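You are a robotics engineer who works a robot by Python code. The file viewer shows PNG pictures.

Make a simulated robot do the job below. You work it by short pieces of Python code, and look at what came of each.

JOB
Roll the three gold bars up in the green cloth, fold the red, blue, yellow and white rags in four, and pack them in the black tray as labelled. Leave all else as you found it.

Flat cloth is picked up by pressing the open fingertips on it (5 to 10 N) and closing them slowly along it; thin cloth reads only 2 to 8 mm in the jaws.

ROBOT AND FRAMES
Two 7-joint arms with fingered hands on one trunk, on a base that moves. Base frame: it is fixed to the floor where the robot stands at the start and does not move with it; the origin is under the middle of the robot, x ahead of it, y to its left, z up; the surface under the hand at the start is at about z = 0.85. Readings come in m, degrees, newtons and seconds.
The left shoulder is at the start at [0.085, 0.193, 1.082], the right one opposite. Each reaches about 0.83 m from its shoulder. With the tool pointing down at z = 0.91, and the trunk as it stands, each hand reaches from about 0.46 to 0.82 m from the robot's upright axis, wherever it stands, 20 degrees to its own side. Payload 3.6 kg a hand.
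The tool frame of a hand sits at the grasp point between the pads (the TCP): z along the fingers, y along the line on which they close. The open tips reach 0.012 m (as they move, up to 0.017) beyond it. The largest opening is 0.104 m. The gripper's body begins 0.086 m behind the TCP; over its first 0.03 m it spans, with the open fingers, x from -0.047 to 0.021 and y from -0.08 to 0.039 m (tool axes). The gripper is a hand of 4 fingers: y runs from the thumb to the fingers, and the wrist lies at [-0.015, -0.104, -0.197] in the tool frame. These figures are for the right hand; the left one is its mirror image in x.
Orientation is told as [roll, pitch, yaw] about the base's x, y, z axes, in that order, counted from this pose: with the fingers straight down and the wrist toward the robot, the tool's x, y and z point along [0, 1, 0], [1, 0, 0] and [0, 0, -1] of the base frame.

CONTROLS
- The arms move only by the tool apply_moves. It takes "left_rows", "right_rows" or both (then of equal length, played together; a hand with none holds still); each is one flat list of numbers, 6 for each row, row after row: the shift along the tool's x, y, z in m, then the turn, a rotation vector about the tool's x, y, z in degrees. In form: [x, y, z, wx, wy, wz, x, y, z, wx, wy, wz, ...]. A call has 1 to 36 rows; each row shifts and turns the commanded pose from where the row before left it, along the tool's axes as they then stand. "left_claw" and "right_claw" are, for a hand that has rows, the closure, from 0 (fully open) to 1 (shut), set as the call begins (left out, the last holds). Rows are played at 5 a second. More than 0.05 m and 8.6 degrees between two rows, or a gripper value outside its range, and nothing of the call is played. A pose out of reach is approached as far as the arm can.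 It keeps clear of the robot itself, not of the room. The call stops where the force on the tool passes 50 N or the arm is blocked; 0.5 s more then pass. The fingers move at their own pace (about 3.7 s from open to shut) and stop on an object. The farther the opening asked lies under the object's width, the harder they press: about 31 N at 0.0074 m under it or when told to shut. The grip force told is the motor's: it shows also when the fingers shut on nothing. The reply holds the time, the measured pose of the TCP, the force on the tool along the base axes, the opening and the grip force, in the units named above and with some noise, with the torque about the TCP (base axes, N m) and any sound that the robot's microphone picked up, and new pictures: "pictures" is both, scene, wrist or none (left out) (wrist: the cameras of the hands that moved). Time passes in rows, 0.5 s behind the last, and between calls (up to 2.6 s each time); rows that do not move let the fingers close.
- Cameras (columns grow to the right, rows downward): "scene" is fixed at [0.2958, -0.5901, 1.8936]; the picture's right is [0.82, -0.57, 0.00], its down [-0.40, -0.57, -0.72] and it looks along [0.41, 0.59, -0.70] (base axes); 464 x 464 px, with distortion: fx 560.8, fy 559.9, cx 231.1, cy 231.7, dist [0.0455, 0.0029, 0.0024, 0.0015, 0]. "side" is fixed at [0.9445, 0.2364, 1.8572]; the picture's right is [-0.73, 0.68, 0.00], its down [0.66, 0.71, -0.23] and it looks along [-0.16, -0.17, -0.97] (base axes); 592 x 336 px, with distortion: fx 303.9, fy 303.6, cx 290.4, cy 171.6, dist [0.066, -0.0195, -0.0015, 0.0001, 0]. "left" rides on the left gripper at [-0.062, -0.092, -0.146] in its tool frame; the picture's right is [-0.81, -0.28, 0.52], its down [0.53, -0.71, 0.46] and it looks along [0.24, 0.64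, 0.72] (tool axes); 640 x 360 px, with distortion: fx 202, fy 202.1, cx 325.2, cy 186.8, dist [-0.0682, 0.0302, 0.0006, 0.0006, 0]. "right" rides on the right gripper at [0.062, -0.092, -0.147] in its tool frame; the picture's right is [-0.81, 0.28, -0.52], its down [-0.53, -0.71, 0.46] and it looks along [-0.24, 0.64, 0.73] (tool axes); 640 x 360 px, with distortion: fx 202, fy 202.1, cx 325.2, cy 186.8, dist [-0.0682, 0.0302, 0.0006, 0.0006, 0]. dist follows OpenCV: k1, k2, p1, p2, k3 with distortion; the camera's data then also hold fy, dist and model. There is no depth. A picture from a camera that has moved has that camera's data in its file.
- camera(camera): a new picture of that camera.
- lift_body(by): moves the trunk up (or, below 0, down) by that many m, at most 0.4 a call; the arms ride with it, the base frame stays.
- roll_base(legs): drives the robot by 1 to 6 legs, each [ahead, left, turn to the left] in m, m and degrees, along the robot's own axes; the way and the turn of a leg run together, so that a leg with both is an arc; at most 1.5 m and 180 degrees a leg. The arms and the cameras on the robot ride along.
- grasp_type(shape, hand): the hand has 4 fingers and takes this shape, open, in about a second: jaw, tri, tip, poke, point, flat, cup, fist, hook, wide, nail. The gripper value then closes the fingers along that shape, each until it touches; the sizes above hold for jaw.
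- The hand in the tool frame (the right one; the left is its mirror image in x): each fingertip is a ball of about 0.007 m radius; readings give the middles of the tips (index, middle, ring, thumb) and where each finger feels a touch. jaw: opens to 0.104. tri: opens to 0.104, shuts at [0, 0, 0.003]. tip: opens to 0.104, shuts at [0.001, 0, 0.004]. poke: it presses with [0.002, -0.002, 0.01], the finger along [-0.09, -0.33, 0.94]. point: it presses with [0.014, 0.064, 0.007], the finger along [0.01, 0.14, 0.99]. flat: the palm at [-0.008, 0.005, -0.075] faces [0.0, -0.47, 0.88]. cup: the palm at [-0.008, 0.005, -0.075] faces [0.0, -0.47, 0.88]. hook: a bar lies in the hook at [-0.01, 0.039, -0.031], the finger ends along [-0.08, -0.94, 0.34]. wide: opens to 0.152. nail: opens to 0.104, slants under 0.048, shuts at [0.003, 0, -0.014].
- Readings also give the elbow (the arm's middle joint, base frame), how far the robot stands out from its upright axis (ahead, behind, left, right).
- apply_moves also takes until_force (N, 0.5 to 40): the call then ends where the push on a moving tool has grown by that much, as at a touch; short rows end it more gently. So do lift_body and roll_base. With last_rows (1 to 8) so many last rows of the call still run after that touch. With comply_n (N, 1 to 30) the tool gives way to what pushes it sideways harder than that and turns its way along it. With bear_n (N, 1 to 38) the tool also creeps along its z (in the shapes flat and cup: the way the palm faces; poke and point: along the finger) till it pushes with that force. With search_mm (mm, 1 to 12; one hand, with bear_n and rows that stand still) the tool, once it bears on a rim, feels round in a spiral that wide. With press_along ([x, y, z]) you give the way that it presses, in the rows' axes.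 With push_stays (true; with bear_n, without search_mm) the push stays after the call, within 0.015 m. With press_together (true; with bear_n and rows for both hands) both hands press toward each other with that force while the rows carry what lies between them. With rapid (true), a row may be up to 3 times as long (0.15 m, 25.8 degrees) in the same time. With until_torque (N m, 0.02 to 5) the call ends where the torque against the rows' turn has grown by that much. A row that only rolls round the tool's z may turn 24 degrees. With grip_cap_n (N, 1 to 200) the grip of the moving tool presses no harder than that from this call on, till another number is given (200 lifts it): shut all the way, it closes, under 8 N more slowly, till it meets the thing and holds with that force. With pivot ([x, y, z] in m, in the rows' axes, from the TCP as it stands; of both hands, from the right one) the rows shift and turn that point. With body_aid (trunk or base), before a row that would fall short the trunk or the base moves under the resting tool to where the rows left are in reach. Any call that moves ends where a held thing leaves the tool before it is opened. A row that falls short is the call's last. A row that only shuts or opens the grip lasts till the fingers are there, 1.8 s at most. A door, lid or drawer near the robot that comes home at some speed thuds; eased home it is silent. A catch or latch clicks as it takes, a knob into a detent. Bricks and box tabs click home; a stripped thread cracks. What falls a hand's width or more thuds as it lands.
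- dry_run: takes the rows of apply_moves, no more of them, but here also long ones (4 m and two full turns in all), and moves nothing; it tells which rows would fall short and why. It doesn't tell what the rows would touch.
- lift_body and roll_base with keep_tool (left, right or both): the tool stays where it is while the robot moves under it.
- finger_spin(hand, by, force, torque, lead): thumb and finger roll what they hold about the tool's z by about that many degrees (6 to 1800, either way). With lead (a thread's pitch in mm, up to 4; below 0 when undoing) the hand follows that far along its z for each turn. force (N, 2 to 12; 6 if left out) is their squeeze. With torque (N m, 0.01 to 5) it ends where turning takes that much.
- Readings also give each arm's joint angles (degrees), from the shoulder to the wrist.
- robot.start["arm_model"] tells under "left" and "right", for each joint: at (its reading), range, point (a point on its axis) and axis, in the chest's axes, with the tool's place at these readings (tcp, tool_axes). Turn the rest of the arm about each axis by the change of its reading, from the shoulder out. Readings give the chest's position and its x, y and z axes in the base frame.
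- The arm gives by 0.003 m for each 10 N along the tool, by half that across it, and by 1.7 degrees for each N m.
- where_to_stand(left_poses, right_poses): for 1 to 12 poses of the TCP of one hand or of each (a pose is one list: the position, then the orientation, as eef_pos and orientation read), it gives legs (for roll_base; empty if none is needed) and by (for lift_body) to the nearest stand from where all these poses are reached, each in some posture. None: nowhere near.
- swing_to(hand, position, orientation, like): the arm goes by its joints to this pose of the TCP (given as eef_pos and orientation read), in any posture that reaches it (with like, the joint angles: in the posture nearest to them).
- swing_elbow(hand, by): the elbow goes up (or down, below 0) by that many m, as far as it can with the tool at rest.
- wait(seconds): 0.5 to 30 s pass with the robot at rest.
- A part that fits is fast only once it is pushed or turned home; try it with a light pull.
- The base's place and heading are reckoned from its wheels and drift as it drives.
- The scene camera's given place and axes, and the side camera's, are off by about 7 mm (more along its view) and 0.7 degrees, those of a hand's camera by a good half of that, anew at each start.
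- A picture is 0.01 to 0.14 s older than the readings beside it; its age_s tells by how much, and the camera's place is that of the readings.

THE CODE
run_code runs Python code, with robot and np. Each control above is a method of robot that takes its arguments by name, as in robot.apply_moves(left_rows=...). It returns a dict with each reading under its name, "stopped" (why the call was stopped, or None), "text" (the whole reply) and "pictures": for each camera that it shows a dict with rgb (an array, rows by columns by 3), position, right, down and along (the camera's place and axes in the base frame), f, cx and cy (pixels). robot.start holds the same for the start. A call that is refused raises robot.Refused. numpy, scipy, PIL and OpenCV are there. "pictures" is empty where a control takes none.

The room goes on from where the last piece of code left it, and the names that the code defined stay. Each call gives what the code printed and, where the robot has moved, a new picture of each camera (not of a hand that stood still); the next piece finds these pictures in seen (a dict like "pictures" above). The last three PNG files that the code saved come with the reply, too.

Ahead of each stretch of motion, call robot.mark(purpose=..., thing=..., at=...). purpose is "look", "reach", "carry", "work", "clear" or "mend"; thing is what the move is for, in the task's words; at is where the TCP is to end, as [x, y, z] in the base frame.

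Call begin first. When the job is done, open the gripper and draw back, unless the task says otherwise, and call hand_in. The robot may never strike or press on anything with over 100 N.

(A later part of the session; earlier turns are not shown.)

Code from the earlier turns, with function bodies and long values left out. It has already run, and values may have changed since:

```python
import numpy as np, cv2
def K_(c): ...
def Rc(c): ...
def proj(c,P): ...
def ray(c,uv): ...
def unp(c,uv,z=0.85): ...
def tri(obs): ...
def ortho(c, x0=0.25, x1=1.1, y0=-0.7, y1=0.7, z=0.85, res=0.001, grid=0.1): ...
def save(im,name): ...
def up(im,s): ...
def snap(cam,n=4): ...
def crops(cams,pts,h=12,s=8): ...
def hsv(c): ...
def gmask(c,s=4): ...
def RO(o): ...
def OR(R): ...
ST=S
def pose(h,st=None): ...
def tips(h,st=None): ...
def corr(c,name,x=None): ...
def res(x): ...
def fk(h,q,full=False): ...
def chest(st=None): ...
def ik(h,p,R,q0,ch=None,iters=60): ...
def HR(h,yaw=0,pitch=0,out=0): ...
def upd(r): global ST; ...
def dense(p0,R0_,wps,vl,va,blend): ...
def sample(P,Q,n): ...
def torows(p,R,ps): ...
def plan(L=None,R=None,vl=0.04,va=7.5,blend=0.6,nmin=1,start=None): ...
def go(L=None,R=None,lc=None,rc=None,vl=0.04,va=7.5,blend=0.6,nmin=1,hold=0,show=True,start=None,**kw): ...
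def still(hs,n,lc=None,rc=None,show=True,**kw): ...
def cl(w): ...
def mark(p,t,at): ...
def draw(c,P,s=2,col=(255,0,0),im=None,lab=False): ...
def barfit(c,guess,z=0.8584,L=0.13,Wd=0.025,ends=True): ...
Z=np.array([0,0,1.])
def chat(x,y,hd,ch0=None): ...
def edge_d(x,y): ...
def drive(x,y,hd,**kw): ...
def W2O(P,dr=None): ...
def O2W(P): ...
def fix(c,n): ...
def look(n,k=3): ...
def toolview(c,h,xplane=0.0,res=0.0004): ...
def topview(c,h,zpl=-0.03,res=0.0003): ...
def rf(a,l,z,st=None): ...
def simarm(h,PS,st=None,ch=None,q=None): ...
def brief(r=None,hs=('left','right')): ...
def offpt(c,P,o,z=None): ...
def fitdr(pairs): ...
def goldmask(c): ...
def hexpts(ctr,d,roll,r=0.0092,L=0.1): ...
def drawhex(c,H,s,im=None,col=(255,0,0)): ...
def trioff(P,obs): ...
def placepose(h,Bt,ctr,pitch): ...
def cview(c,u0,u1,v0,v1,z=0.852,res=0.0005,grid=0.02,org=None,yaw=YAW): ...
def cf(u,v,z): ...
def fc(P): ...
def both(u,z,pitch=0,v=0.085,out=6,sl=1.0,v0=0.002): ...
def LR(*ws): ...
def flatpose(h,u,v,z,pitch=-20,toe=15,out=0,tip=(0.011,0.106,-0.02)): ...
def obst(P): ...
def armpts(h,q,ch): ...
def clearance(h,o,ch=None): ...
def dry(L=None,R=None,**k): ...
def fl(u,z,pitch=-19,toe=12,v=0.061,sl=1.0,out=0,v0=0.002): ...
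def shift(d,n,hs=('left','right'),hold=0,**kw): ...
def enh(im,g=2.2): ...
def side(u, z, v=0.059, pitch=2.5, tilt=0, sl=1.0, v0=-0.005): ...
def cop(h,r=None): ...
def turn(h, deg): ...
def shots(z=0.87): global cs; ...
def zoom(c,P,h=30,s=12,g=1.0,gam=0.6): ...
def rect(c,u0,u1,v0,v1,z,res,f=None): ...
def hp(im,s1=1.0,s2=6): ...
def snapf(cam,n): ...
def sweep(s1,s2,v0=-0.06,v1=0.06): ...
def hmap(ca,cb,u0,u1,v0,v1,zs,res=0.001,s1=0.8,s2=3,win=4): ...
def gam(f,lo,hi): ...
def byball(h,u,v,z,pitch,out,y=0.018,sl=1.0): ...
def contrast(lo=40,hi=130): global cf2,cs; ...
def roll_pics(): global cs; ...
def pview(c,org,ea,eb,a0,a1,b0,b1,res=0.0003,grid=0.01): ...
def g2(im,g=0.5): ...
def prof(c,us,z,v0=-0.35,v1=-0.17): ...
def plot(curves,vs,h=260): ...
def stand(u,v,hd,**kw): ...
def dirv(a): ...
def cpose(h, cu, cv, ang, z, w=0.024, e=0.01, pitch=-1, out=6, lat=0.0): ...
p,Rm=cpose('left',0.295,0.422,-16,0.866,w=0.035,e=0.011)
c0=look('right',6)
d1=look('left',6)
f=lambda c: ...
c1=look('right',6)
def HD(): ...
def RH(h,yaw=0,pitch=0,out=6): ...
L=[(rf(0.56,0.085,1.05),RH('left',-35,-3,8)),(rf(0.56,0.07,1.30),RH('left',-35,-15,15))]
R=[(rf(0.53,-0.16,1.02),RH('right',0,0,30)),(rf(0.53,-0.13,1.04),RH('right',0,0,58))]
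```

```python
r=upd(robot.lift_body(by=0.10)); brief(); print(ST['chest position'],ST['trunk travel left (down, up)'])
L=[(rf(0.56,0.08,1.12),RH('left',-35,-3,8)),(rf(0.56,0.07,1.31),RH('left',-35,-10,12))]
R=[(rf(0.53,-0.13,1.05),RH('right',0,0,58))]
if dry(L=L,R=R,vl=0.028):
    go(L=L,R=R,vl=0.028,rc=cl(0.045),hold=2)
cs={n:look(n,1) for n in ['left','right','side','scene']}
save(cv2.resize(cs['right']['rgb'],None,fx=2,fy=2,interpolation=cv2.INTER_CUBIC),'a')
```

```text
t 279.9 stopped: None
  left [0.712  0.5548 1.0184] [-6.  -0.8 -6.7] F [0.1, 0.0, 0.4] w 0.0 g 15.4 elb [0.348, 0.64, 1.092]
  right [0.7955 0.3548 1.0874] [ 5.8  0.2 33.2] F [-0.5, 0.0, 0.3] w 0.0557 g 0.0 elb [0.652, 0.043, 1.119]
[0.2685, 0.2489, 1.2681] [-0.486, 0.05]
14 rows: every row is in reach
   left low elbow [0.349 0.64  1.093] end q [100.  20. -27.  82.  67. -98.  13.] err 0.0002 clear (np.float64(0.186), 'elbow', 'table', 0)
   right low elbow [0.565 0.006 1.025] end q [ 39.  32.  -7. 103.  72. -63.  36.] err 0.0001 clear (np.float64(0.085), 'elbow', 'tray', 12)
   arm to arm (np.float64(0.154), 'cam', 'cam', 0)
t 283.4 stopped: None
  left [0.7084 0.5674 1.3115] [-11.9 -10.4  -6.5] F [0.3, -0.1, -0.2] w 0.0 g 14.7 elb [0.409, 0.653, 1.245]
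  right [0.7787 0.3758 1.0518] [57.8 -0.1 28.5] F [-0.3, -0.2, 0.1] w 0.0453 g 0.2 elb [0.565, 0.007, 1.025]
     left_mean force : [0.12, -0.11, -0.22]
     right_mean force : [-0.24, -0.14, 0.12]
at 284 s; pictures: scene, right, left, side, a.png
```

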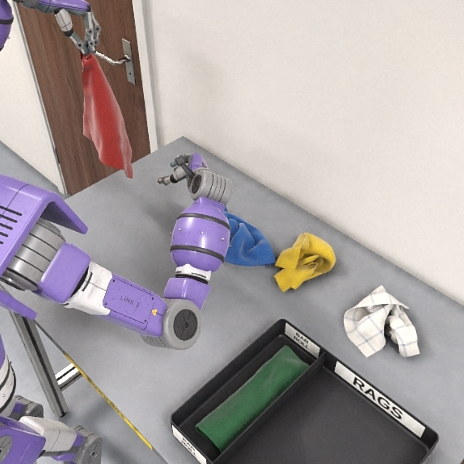

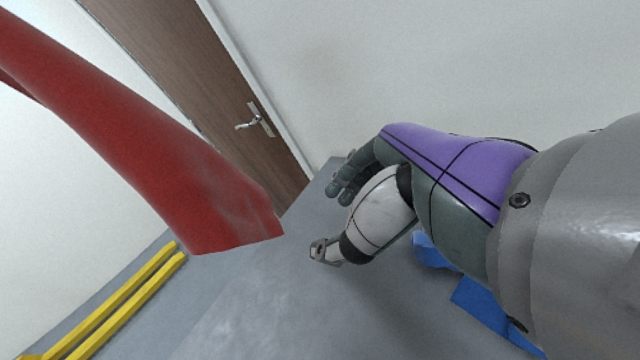

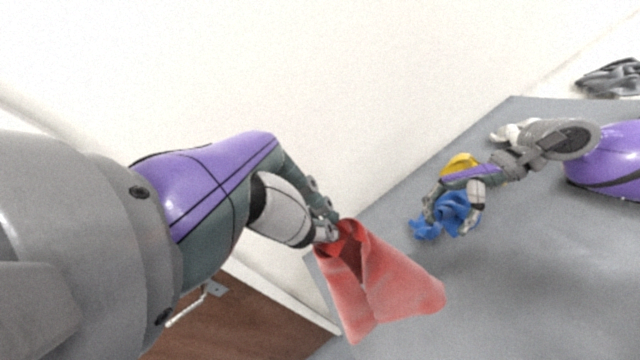

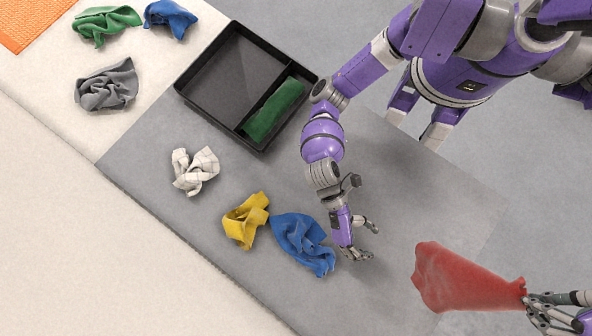

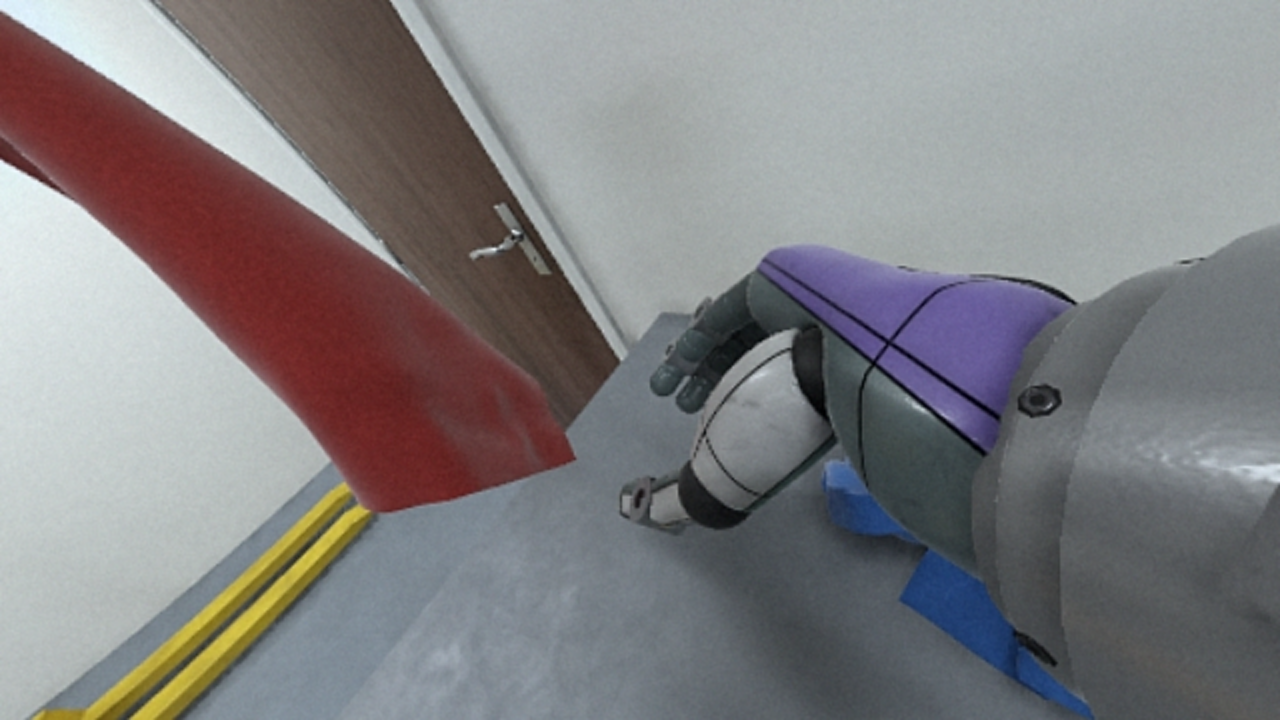

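```python
cs={n:snapf(n,10) for n in ['left','right','side','scene']}
def vview(c,P,fov=40,n=700,upv=Z,g=0.75):
    # virtual upright pinhole view from the camera's place toward P
    o=np.array(c['position']); a=(P-o); dist=np.linalg.norm(a); a/=dist; r=np.cross(a,upv); r/=np.linalg.norm(r); d=np.cross(a,r)
    f=n/2/np.tan(np.radians(fov/2)); X,Y=np.meshgrid(np.arange(n)-n/2,np.arange(n)-n/2)
    Q=o+(a+X[...,None]/f*r+Y[...,None]/f*d)*dist
    uv=proj(c,Q).reshape(n,n,2).astype(np.float32)
    im=cv2.remap(c['rgb'],uv[...,0],uv[...,1],cv2.INTER_LANCZOS4)
    return dict(rgb=g2(im,g),o=o,a=a,r=r,d=d,f=f,n=n)
def vray(v,x,y): 
    w=v['a']+(x-v['n']/2)/v['f']*v['r']+(y-v['n']/2)/v['f']*v['d']; return w/np.linalg.norm(w)
def vproj(v,P):
    q=np.array(P)-v['o']; z=q@v['a']; return np.stack([v['n']/2+v['f']*(q@v['r'])/z,v['n']/2+v['f']*(q@v['d'])/z],-1)
def vtri(obs):
    A=np.zeros((3,3));b=np.zeros(3);L_=[]
    for v,(x,y) in obs:
        d=vray(v,x,y);M=np.eye(3)-np.outer(d,d);A+=M;b+=M@v['o'];L_.append((M,v['o']))
    p=np.linalg.solve(A,b); return p,[round(float(np.linalg.norm(M@(p-o))),4) for M,o in L_]
def vgrid(v,step=100):
    im=v['rgb'].copy(); n=v['n']
    for g in range(step,n,step):
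        cv2.line(im,(g,0),(g,8),(0,0,255),1); cv2.line(im,(0,g),(8,g),(0,0,255),1); cv2.putText(im,str(g),(g+2,18),0,0.4,(0,0,255),1); cv2.putText(im,str(g),(10,g+4),0,0.4,(0,0,255),1)
        for g_ in range(step,n,step): cv2.drawMarker(im,(g,g_),(0,255,255),cv2.MARKER_CROSS,5,1)
    return im
def vviews(P,size=0.42,names=('left','right','side','scene'),n=700,fovs={}):
    global VV
    VV={}
    for k in names:
        dist=np.linalg.norm(P-cs[k]['position']); VV[k]=vview(cs[k],P,fov=fovs.get(k,np.degrees(2*np.arctan(size/2/dist))),n=n)
    return VV
P=pose('left')[0]-0.2*Z
vviews(P,fovs={'left':42,'right':85})
save(np.hstack([vgrid(VV['left']),vgrid(VV['right'])]),'a'); save(np.hstack([vgrid(VV['side']),vgrid(VV['scene'])]),'b')
```

```text
at 288 s; pictures: a.png, b.png
```

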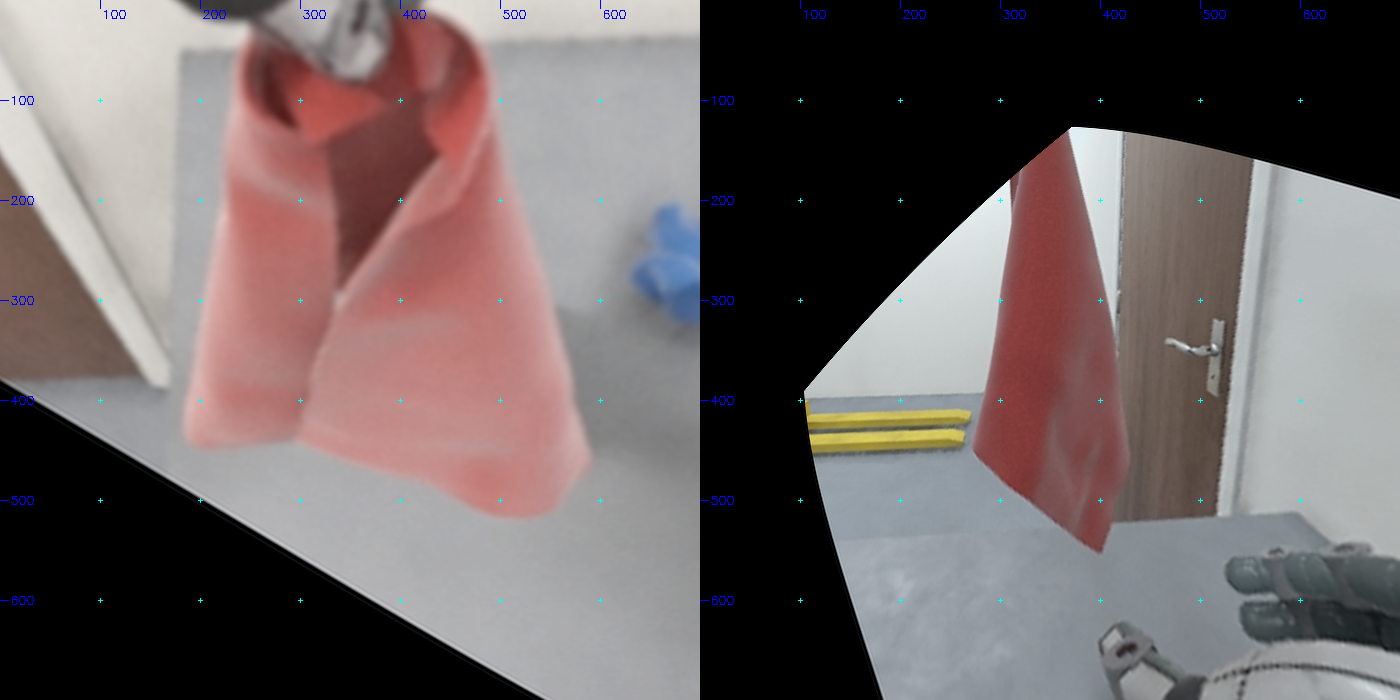

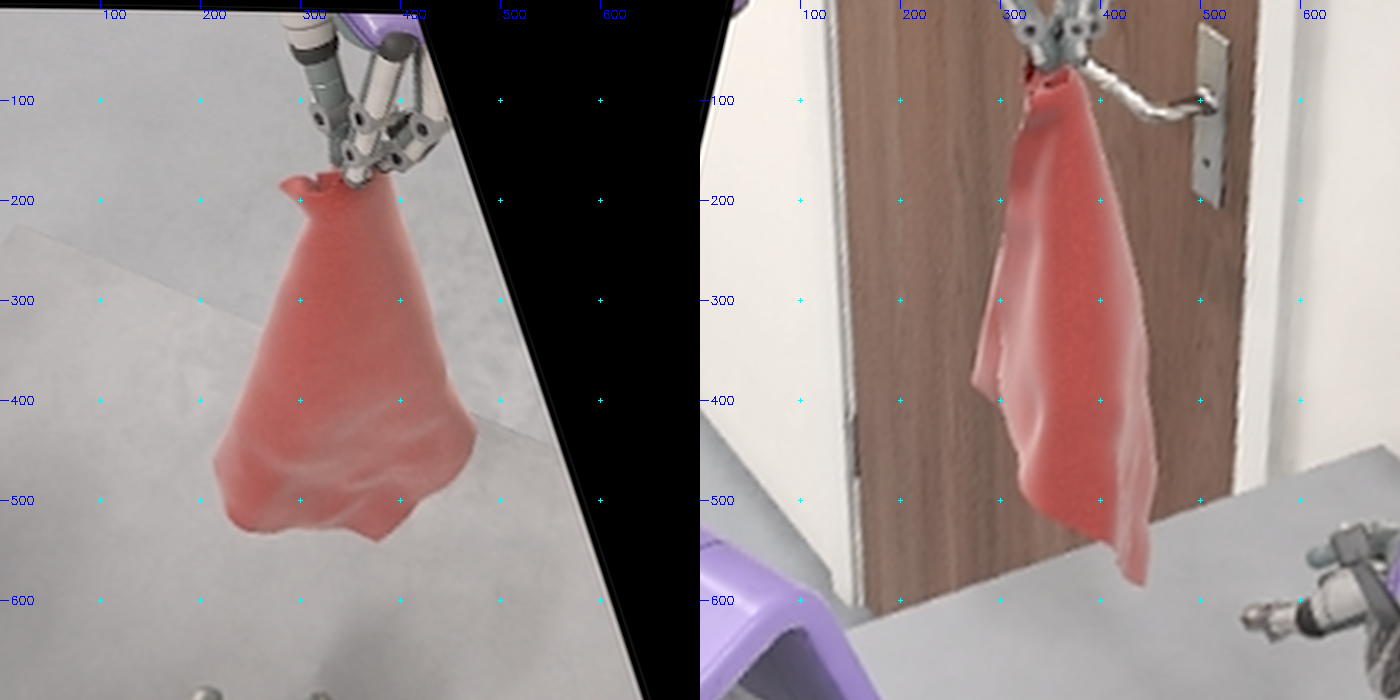

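```python
Cb,e=vtri([(VV['right'],(402,552)),(VV['side'],(377,541)),(VV['scene'],(443,585))]); p0=pose('left')[0]
def rel(P,o=None):
    d=np.array(P)-(pose('left')[0] if o is None else o); h=np.radians(HD()); return np.array([d[0]*np.cos(h)+d[1]*np.sin(h),-d[0]*np.sin(h)+d[1]*np.cos(h),d[2]]).round(4)
print('bottom',rel(Cb),e,np.linalg.norm(Cb-p0))
cs={n:snapf(n,24) for n in ['left','scene']}
v0=VV['left']; d=vray(v0,300,440); ts=np.arange(0.30,0.46,0.02); pts=v0['o']+ts[:,None]*d
P=p0-0.24*Z
VV['scene']=vview(cs['scene'],P,fov=10,n=900); VV['left2']=vview(cs['left'],P,fov=30,n=900)
im=VV['scene']['rgb']; im=np.dstack([gam(im[...,1].astype(float),60,190)]*3).copy()
for t,q in zip(ts,vproj(VV['scene'],pts)): cv2.circle(im,tuple(q.astype(int)),3,(255,0,0),-1); cv2.putText(im,'%.2f'%t,tuple(q.astype(int)+5),0,0.4,(0,0,255),1)
save(np.hstack([im,np.dstack([gam(VV['left2']['rgb'][...,1].astype(float),90,180)]*3)]),'a')
for t,q in zip(ts,pts): print(round(t,2),rel(q),np.linalg.norm(q-p0).round(3))
```

```text
bottom [ 0.0246 -0.0558 -0.3633] [0.0018, 0.0012, 0.0006] 0.3683607159809986
0.3 [-0.0394  0.0319 -0.1548] 0.163
0.32 [-0.0343  0.0312 -0.1741] 0.18
0.34 [-0.0292  0.0305 -0.1934] 0.198
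0.36 [-0.0241  0.0298 -0.2128] 0.216
0.38 [-0.0191  0.0291 -0.2321] 0.235
0.4 [-0.014   0.0284 -0.2514] 0.253
0.42 [-0.0089  0.0277 -0.2708] 0.272
0.44 [-0.0039  0.027  -0.2901] 0.291
0.46 [ 0.0012  0.0263 -0.3094] 0.311
at 288 s; pictures: a.png
```

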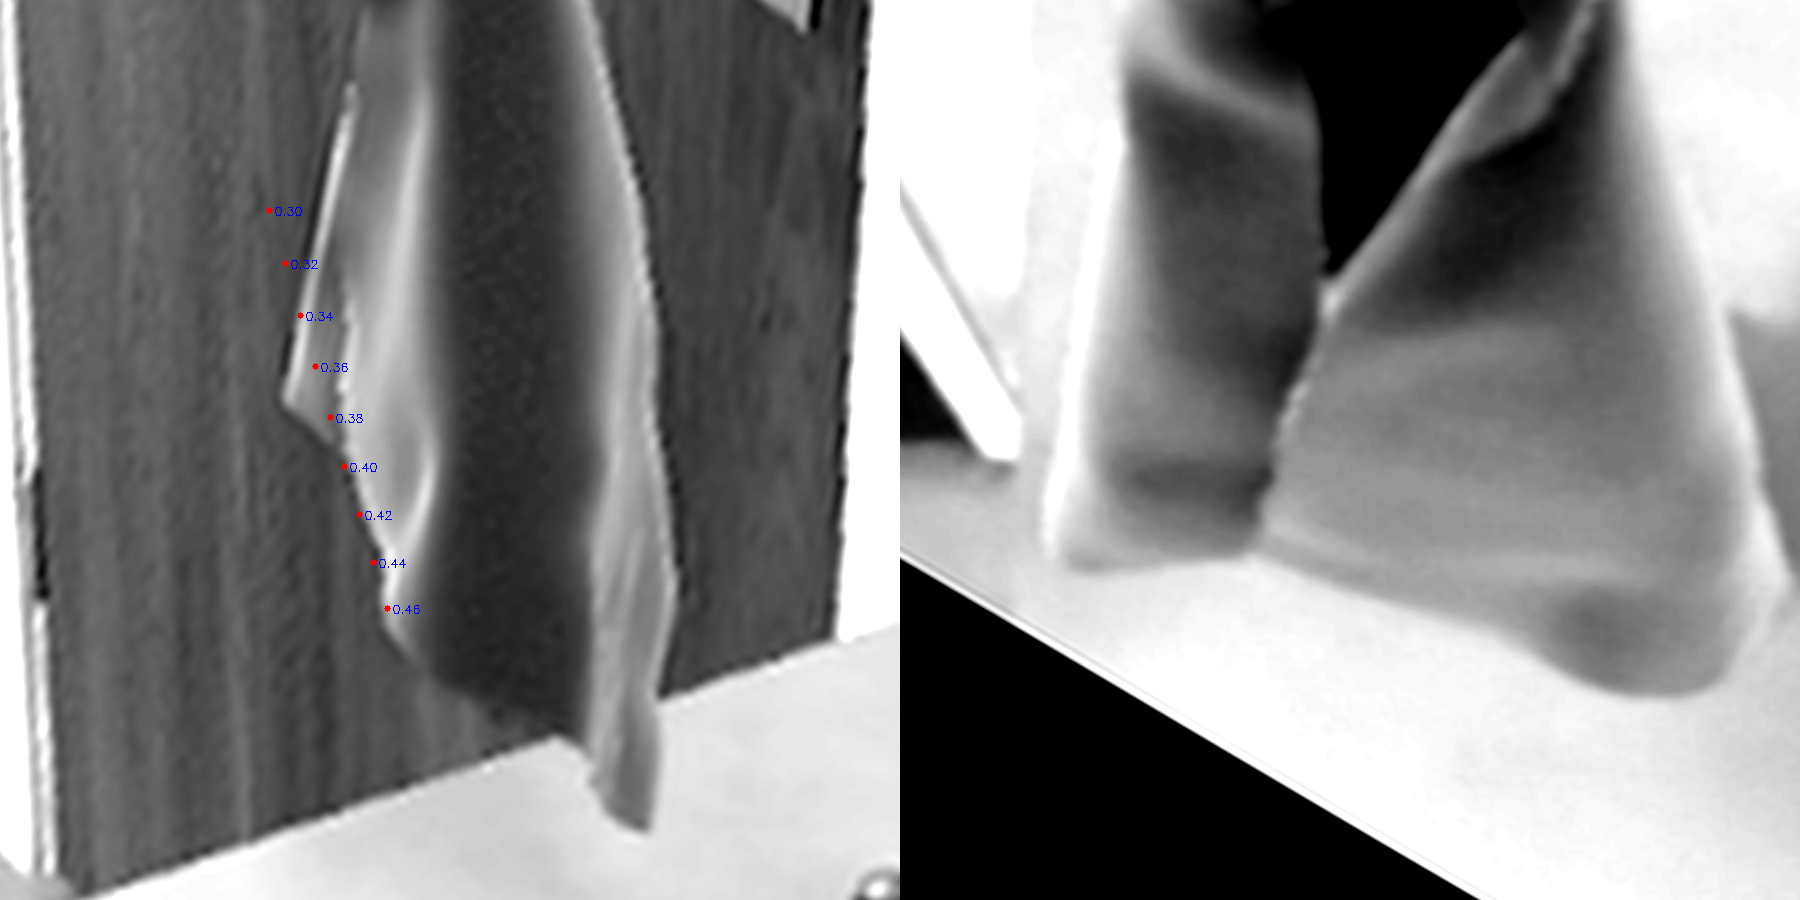

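```python
def camclear(h,q,ch=None):
    pts={n+str(i):(p,r) for i,(n,p,r) in enumerate(armpts(h,q,ch or chest()))}
    c=[v for k,v in pts.items() if k.startswith('cam')][0]
    return round(min(np.linalg.norm(c[0]-v[0])-v[1] for k,v in pts.items() if k[:4] in('fore','bulb')),3)
def tryp(h,ws,**k):
    rows,PS=plan(**{('L' if h=='left' else 'R'):ws},**k); o=simarm(h,PS[h]); 
    return 'err %.4f %.1f'%(max(a[1] for a in o),max(a[2] for a in o)),o[-1][0].round(),'elb',rel(o[-1][3],rf(0,0,0)).round(2),'cam',min(camclear(h,a[0]) for a in o),clearance(h,o)
for yaw in (60,85,110):
    for pit in (0,25,45):
        print(yaw,pit,tryp('left',[(rf(0.60,0.07,1.31),RH('left',(yaw-35)/2,pit/2,6)),(rf(0.62,0.05,1.31),RH('left',yaw,pit,0))]))
for yaw in (-45,-70,-90):
    for out in (55,75):
        print(yaw,out,tryp('right',[(rf(0.52,-0.02,1.10),RH('right',yaw,0,out)),(rf(0.60,0.02,1.07),RH('right',yaw,0,out))]))
```

```text
60 0 ('err 0.0098 1.1', array([ 130.,  -13.,  -71.,   19.,   44., -111.,   78.]), 'elb', array([0.29, 0.06, 1.39]), 'cam', np.float64(0.059), (np.float64(0.242), 'cam', 'wall', 13))
60 25 ('err 0.0232 5.3', array([ 129.,   -6.,  -54.,   19.,   48., -113.,   78.]), 'elb', array([0.3 , 0.11, 1.41]), 'cam', np.float64(0.059), (np.float64(0.251), 'cam', 'wall', 16))
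60 45 ('err 0.0297 9.2', array([ 131.,   -5.,  -56.,    4.,   66., -110.,   74.]), 'elb', array([0.33, 0.18, 1.38]), 'cam', np.float64(0.059), (np.float64(0.257), 'cam', 'wall', 16))
85 0 ('err 0.0203 10.1', array([ 135.,  -14.,  -97.,   19.,   71., -113.,  102.]), 'elb', array([0.29, 0.06, 1.38]), 'cam', np.float64(0.059), (np.float64(0.238), 'cam', 'wall', 17))
85 25 ('err 0.0177 7.7', array([ 132.,   -5.,  -72.,   19.,   68., -113.,  105.]), 'elb', array([0.3, 0.1, 1.4]), 'cam', np.float64(0.059), (np.float64(0.245), 'cam', 'wall', 17))
85 45 ('err 0.0173 4.6', array([ 128.,    1.,  -57.,   19.,   72., -113.,  107.]), 'elb', array([0.31, 0.14, 1.4 ]), 'cam', np.float64(0.059), (np.float64(0.251), 'cam', 'wall', 18))
110 0 ('err 0.0309 21.5', array([ 141.,  -17., -143.,   19.,  129., -110.,  126.]), 'elb', array([0.3 , 0.07, 1.37]), 'cam', np.float64(0.059), (np.float64(0.24), 'cam', 'wall', 17))
110 25 ('err 0.0214 8.5', array([ 135.,  -13., -104.,    4.,  102., -113.,  123.]), 'elb', array([0.31, 0.14, 1.41]), 'cam', np.float64(0.059), (np.float64(0.246), 'cam', 'wall', 16))
110 45 ('err 0.0069 1.0', array([ 130.,   -1.,  -62.,   18.,   76., -113.,  132.]), 'elb', array([0.31, 0.14, 1.4 ]), 'cam', np.float64(0.059), (np.float64(0.25), 'cam', 'wall', 18))
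-45 55 ('err 0.0001 0.0', array([ 48.,  -1., -30., 105., -15., -76.,  95.]), 'elb', array([ 0.22, -0.17,  1.  ]), 'cam', np.float64(0.096), (np.float64(0.076), 'elbow', 'table', 6))
-45 75 ('err 0.0001 0.0', array([ 31., -15., -15., 106., -19., -44.,  86.]), 'elb', array([ 0.14, -0.1 ,  0.98]), 'cam', np.float64(0.096), (np.float64(0.048), 'elbow', 'table', 6))
-70 55 ('err 0.0001 0.0', array([ 49., -14., -34.,  94., -44., -88., 113.]), 'elb', array([ 0.22, -0.1 ,  1.02]), 'cam', np.float64(0.096), (np.float64(0.067), 'elbow', 'table', 7))
-70 75 ('err 0.0001 0.0', array([ 34., -21., -26.,  95., -64., -58., 126.]), 'elb', array([ 0.14, -0.07,  0.99]), 'cam', np.float64(0.096), (np.float64(0.048), 'elbow', 'table', 6))
-90 55 ('err 0.0001 0.0', array([  58.,  -21.,  -36.,   76.,  -55., -101.,  131.]), 'elb', array([ 0.24, -0.06,  1.06]), 'cam', np.float64(0.096), (np.float64(0.064), 'elbow', 'table', 8))
-90 75 ('err 0.0001 0.0', array([ 47., -21., -37.,  77., -73., -86., 147.]), 'elb', array([ 0.2 , -0.06,  1.03]), 'cam', np.float64(0.096), (np.float64(0.047), 'elbow', 'table', 7))
at 288 s; pictures: none, as the robot has not moved
```

```python
cs={n:snapf(n,10) for n in ['left','right','side','scene']}
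for k,f in (('right',34),('side',9),('scene',7)): VV[k]=vview(cs[k],Cb+0.04*Z,fov=f,n=600)
def epi(v0,xy,v1,im,lab,P0,col=(0,0,255)):
    d=vray(v0,*xy); t0=(P0-v0['o'])@d; q=vproj(v1,v0['o']+np.array([t0-0.07,t0+0.07])[:,None]*d).astype(int)
    cv2.line(im,tuple(q[0]),tuple(q[1]),col,1); cv2.putText(im,lab,tuple(q[1]),0,0.5,col,1)
ims={k:vgrid(VV[k]) for k in ('right','side','scene')}
save(np.hstack(list(ims.values())),'a')
```

```text
at 288 s; pictures: a.png
```

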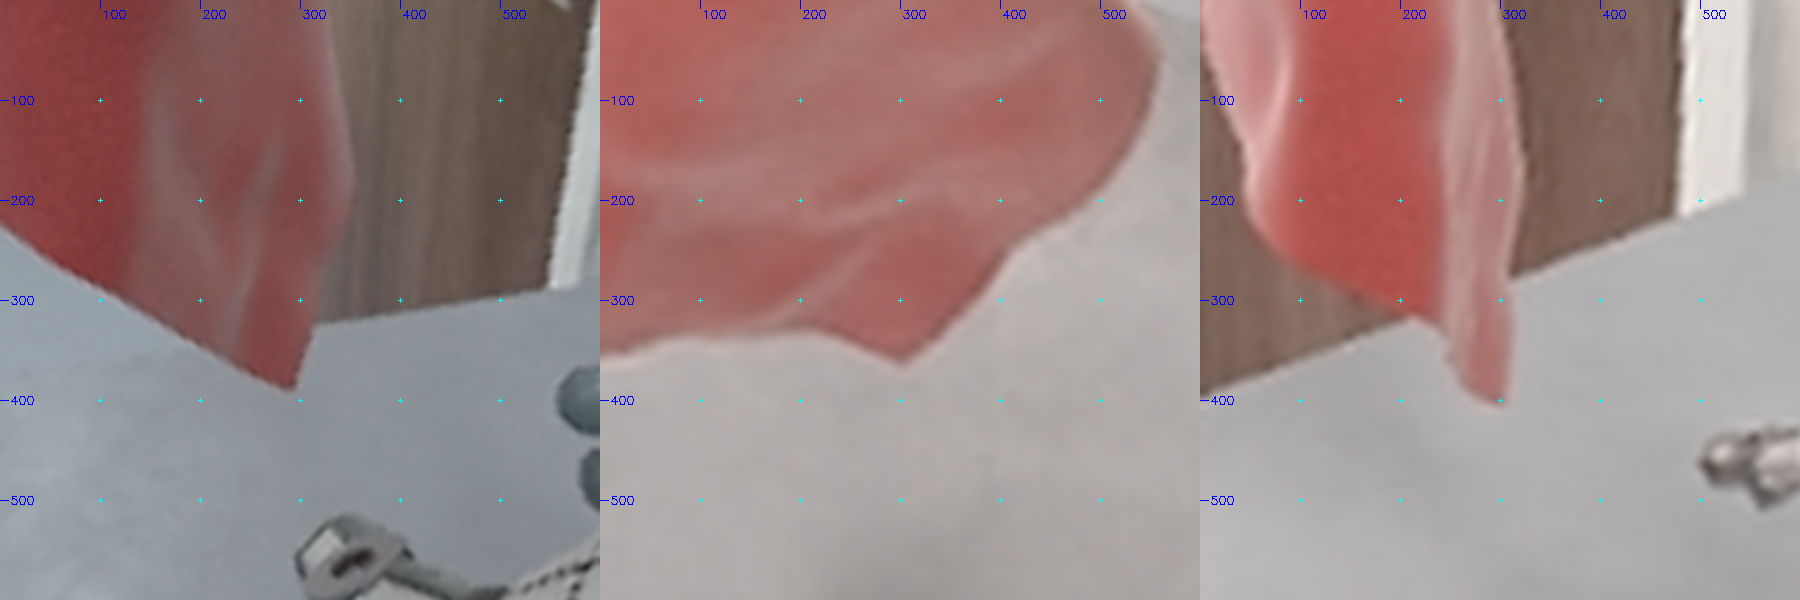

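```python
def curve(va,pa,vb,pb):
    pb=np.array(pb,float); q=np.vstack([np.linspace(pb[i],pb[i+1],40) for i in range(len(pb)-1)]); out=[]
    for a in pa:
        best=min(((vtri([(va,a),(vb,b)])) for b in q),key=lambda r:r[1][0]+r[1][1]); out.append(best)
    return out
print('C',[ (rel(p),e) for p,e in [vtri([(VV['right'],(293,390)),(VV['side'],(303,366)),(VV['scene'],(303,405))]),vtri([(VV['right'],(293,390)),(VV['side'],(303,366))])]])
for p,e in curve(VV['right'],[(245,372),(200,346),(150,318),(100,290),(50,262),(0,228)],VV['side'],[(303,366),(215,330),(100,337),(0,358),(-60,360)]): print(rel(p),e,vproj(VV['scene'],p).round())
for p,e in curve(VV['right'],[(310,340),(322,285),(335,235),(352,190)],VV['side'],[(303,366),(360,320),(415,247),(500,195),(545,125),(563,55)]): print(rel(p),e,vproj(VV['scene'],p).round())
```

```text
C [(array([ 0.0241, -0.0564, -0.3636]), [0.0025, 0.0018, 0.0008]), (array([ 0.0241, -0.0556, -0.3643]), [0.0021, 0.0021])]
[ 0.0013 -0.0574 -0.3438] [0.0001, 0.0001] [256. 391.]
[-0.0228 -0.0734 -0.3123] [0.0, 0.0] [245. 367.]
[-0.0456 -0.0923 -0.2815] [0.0, 0.0] [244. 345.]
[-0.0566 -0.0971 -0.2666] [0.0031, 0.0031] [232. 328.]
[-0.0613 -0.0973 -0.2578] [0.0095, 0.0095] [222. 312.]
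[-0.0656 -0.0996 -0.2462] [0.0154, 0.0154] [218. 289.]
[ 0.0485 -0.0262 -0.369 ] [0.0, 0.0] [275. 345.]
[ 0.0802  0.0123 -0.3756] [0.0, 0.0] [246. 270.]
[ 0.0829  0.007  -0.3478] [0.0, 0.0] [264. 204.]
[ 0.0818 -0.0057 -0.3199] [0.0, 0.0] [292. 149.]
at 288 s; pictures: none, as the robot has not moved
```

```python
Cb=vtri([(VV['right'],(293,390)),(VV['side'],(303,366)),(VV['scene'],(303,405))])[0]
for yaw,out,pit in ((-35,85,0),(-25,80,0),(-35,75,0)):
    Rm=RH('right',yaw,pit,out)
    R=[(Cb-0.05*Rm[:,2]-0.02*Z,Rm),(Cb-0.015*Z,Rm,0.5),(Cb+0.026*Z,Rm,0.4)]
    print(tryp('right',R)); dry(R=R)
```

```text
('err 0.0001 0.0', array([ 23., -14.,  -4.,  92.,  37., -19.,  37.]), 'elb', array([ 0.1 , -0.11,  0.96]), 'cam', np.float64(0.095), (np.float64(0.011), 'bulb', 'table', 7))
14 rows: every row is in reach
   right low elbow [0.406 0.107 0.951] end q [ 23. -14.  -4.  92.  37. -19.  37.] err 0.0001 clear (np.float64(0.011), 'bulb', 'table', 7)
('err 0.0003 0.0', array([ 28.,  -6.,  -7.,  92.,  42., -29.,  38.]), 'elb', array([ 0.12, -0.16,  0.96]), 'cam', np.float64(0.095), (np.float64(0.024), 'bulb', 'table', 7))
13 rows: every row is in reach
   right low elbow [0.442 0.11  0.956] end q [ 28.  -6.  -7.  92.  42. -29.  38.] err 0.0003 clear (np.float64(0.024), 'bulb', 'table', 7)
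('err 0.0001 0.0', array([ 24., -15.,  -5.,  97.,  13., -30.,  53.]), 'elb', array([ 0.1 , -0.11,  0.97]), 'cam', np.float64(0.095), (np.float64(0.035), 'bulb', 'table', 8))
14 rows: every row is in reach
   right low elbow [0.399 0.128 0.952] end q [ 24. -15.  -5.  97.  13. -30.  53.] err 0.0001 clear (np.float64(0.035), 'bulb', 'table', 8)
at 288 s; pictures: scene, side
```

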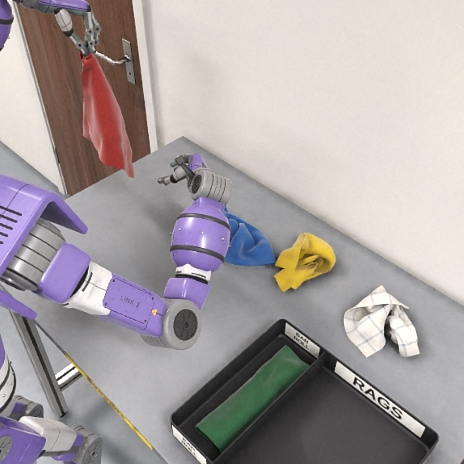

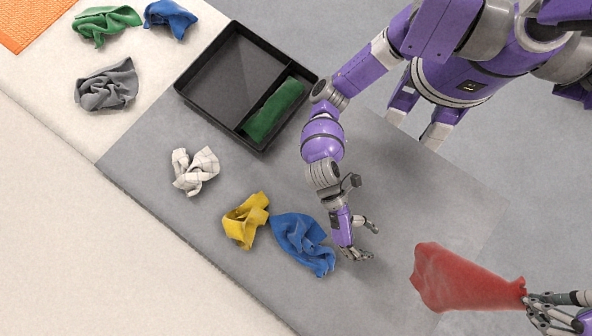

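```python
pL,RL=pose('left'); dL=0.07*Z
Rm=RH('right',-30,0,82); C1_=Cb+dL
L=[(pL+dL,RL)]; R=[(C1_-0.085*Rm[:,2]-0.015*Z,RH('right',-18,0,75)),(C1_-0.04*Rm[:,2]-0.025*Z,Rm,0.7)]
mark('reach','bottom corner of the red rag',C1_+0.025*Z)
if dry(L=L,R=R,vl=0.025):
    go(L=L,R=R,vl=0.025,hold=2)
cs={n:snapf(n,6) for n in ['left','right','side','scene']}
for k,f in (('right',60),('side',12),('scene',9)): VV[k]=vview(cs[k],C1_+0.02*Z,fov=f,n=600)
save(np.hstack([vgrid(VV[k]) for k in ('right','side','scene')]),'a')
```

```text
9 rows: every row is in reach
   left low elbow [0.409 0.653 1.246] end q [ 111.   17.  -27.   70.   68. -102.   11.] err 0.0002 clear (np.float64(0.339), 'elbow', 'table', 0)
   right low elbow [0.426 0.116 0.954] end q [ 22.  -3.  -7. 102.  33. -29.  51.] err 0.0 clear (np.float64(0.047), 'elbow', 'table', 8)
   arm to arm (np.float64(0.353), 'elbow', 'cam', 7)
t 290.6 stopped: None
  left [0.7081 0.5669 1.3824] [-11.9 -10.4  -6.5] F [0.2, 0.3, 0.2] w 0.0 g 15.3 elb [0.42, 0.638, 1.308]
  right [0.7556 0.4893 0.999 ] [81.9  0.1 -1.5] F [-0.4, -0.3, -0.2] w 0.0455 g 0.1 elb [0.431, 0.11, 0.954]
     left_mean force : [0.1, 0.2, 0.14]
     right_mean force : [-0.33, -0.19, -0.2]
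at 294 s; pictures: scene, right, left, side, a.png
```

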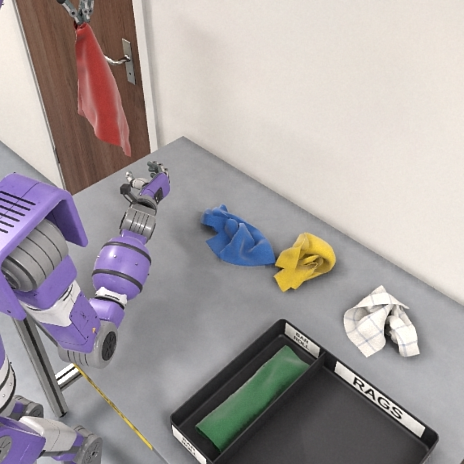

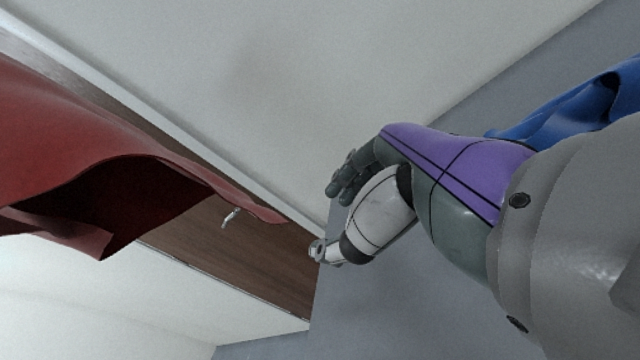

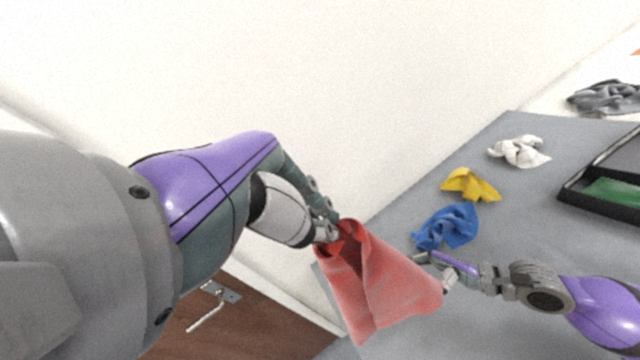

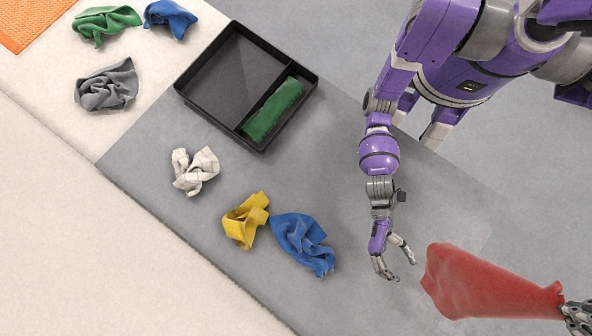

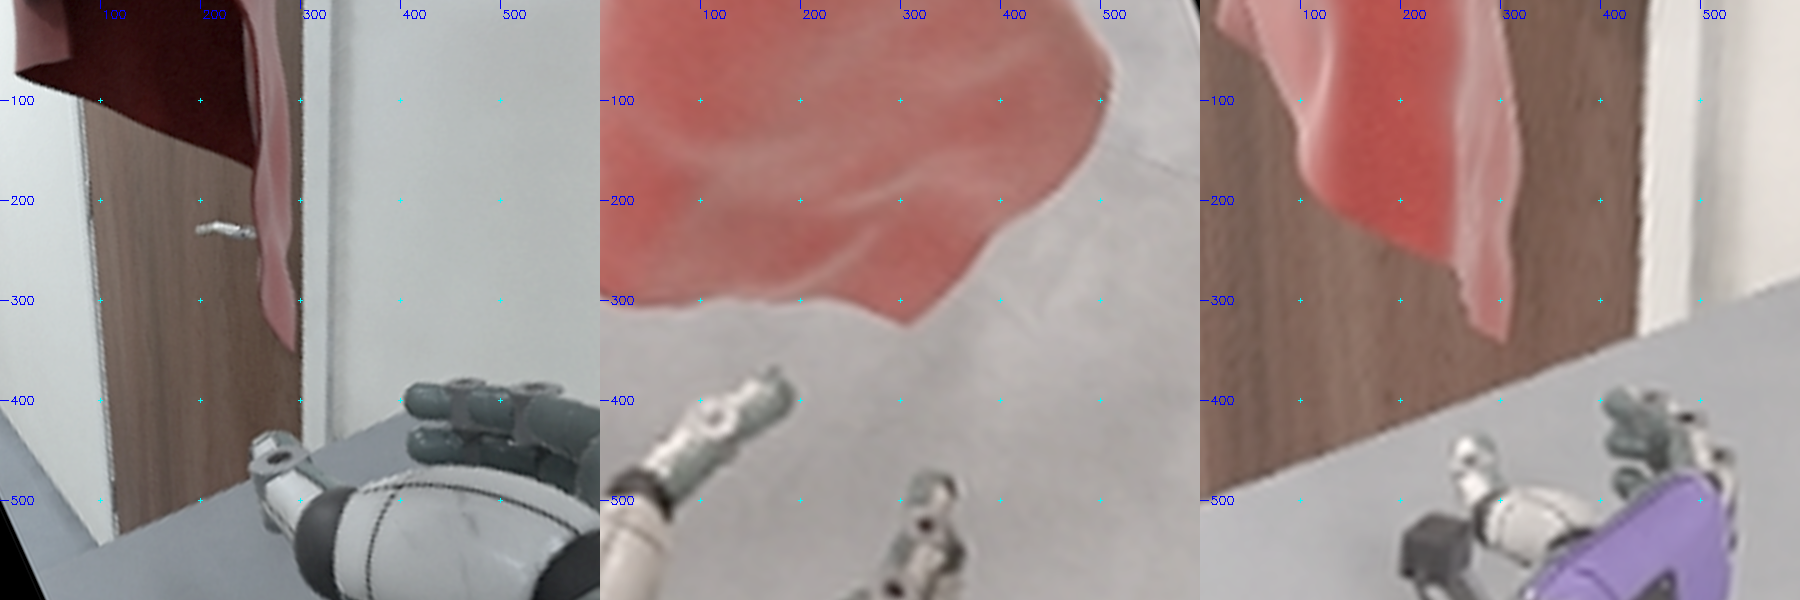

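```python
c=snapf('right',16); cs['right']=c
VV['r2']=vview(c,pose('left')[0]+[-0.01,-0.02,-0.29],fov=60,n=1000,g=0.55)
Bp=pose('left')[0]+rf(-0.014,0.028,-0.255)-rf(0,0,0)
im=vgrid(VV['r2']); cv2.circle(im,tuple(vproj(VV['r2'],Bp).astype(int)),5,(0,255,0),1)
save(im,'a')
Cb,e=vtri([(VV['right'],(295,355)),(VV['side'],(307,325)),(VV['scene'],(303,343))]); print(rel(Cb),e)
```

```text
[ 0.0268 -0.0542 -0.3677] [0.0015, 0.0005, 0.0013]
at 296 s; pictures: a.png
```

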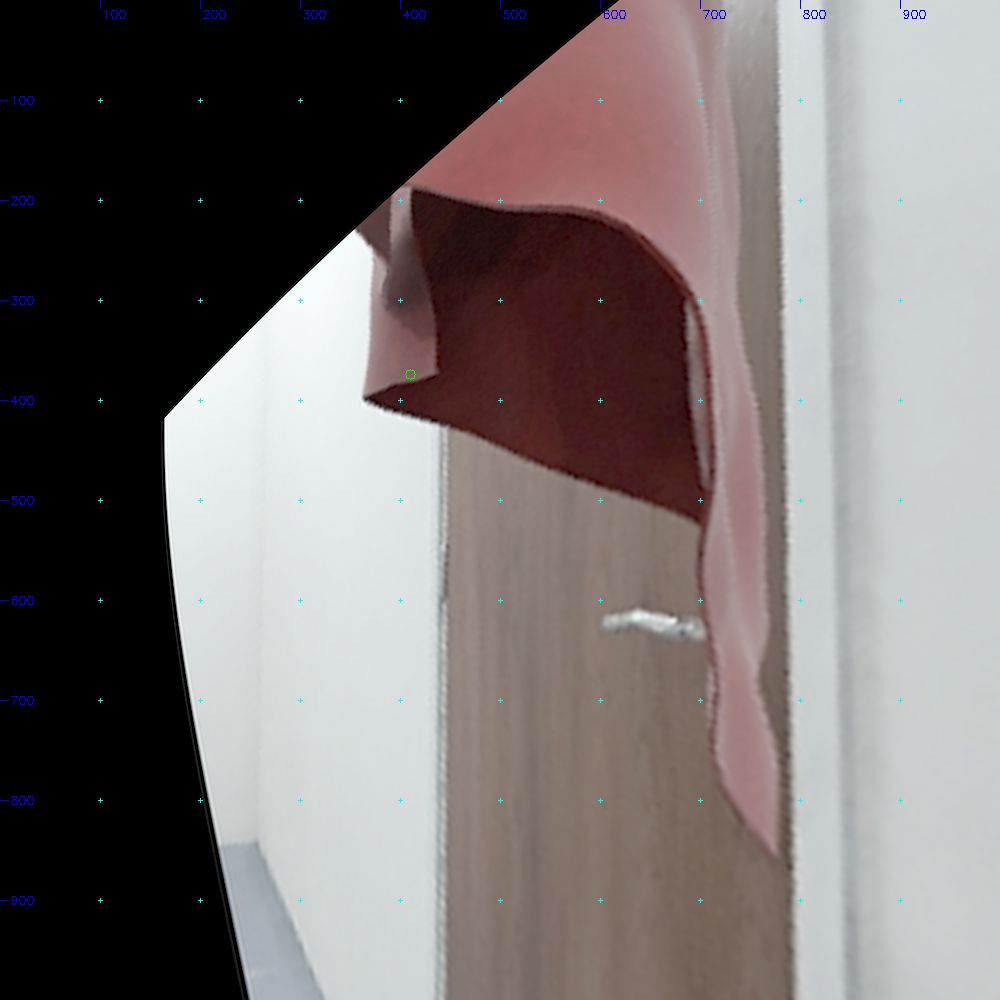

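```python
cs={n:snapf(n,16) for n in ['left','right','scene','side']}
P=pose('left')[0]-0.24*Z
VV['r2']=vview(cs['right'],pose('left')[0]+rf(-0.02,0.02,-0.245)-rf(0,0,0),fov=45,n=800,g=0.5)
VV['left2']=vview(cs['left'],P,fov=30,n=800); VV['scene']=vview(cs['scene'],P,fov=9,n=800)
a=vgrid(VV['r2']); save(a,'a')
print(rel(cs['right']['position']))
```

```text
[-0.144  -0.1569 -0.3017]
at 296 s; pictures: a.png
```

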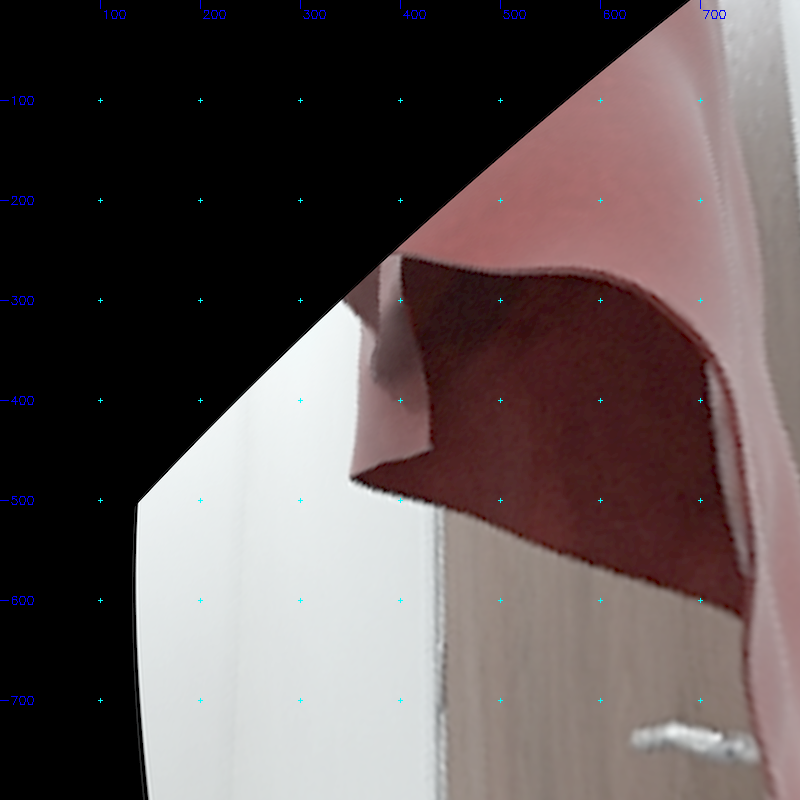

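```python
ims=[]
for k in ('left2','scene'):
    im=np.dstack([gam(VV[k]['rgb'][...,1].astype(float),70,190)]*3).copy()
    for lab,xy,col in (('B',(378,342),(255,0,0)),('D',(432,450),(0,0,255)),('Dbulge',(350,480),(0,160,0))):
        d=vray(VV['r2'],*xy)
        for t in np.arange(0.14,0.32,0.02):
            q=VV['r2']['o']+t*d; s=vproj(VV[k],q).astype(int); cv2.circle(im,tuple(s),3,col,-1); cv2.putText(im,'%d'%round(t*100),tuple(s+4),0,0.4,col,1)
            if k=='scene' and lab!='Dbulge': print(lab,round(t,2),rel(q),np.linalg.norm(rel(q)).round(3))
    ims.append(im)
save(np.hstack(ims),'a')
```

```text
B 0.14 [-0.0702 -0.0461 -0.2581] 0.271
B 0.16 [-0.0597 -0.0303 -0.2519] 0.261
B 0.18 [-0.0492 -0.0145 -0.2456] 0.251
B 0.2 [-0.0386  0.0013 -0.2394] 0.242
B 0.22 [-0.0281  0.0171 -0.2332] 0.236
B 0.24 [-0.0176  0.033  -0.227 ] 0.23
B 0.26 [-0.007   0.0488 -0.2208] 0.226
B 0.28 [ 0.0035  0.0646 -0.2145] 0.224
B 0.3 [ 0.014   0.0804 -0.2083] 0.224
D 0.14 [-0.0616 -0.0474 -0.2732] 0.284
D 0.16 [-0.0498 -0.0317 -0.2691] 0.275
D 0.18 [-0.038  -0.0161 -0.2651] 0.268
D 0.2 [-0.0262 -0.0004 -0.261 ] 0.262
D 0.22 [-0.0145  0.0152 -0.2569] 0.258
D 0.24 [-0.0027  0.0309 -0.2529] 0.255
D 0.26 [ 0.0091  0.0465 -0.2488] 0.253
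D 0.28 [ 0.0209  0.0622 -0.2448] 0.253
D 0.3 [ 0.0326  0.0778 -0.2407] 0.255
at 296 s; pictures: a.png
```

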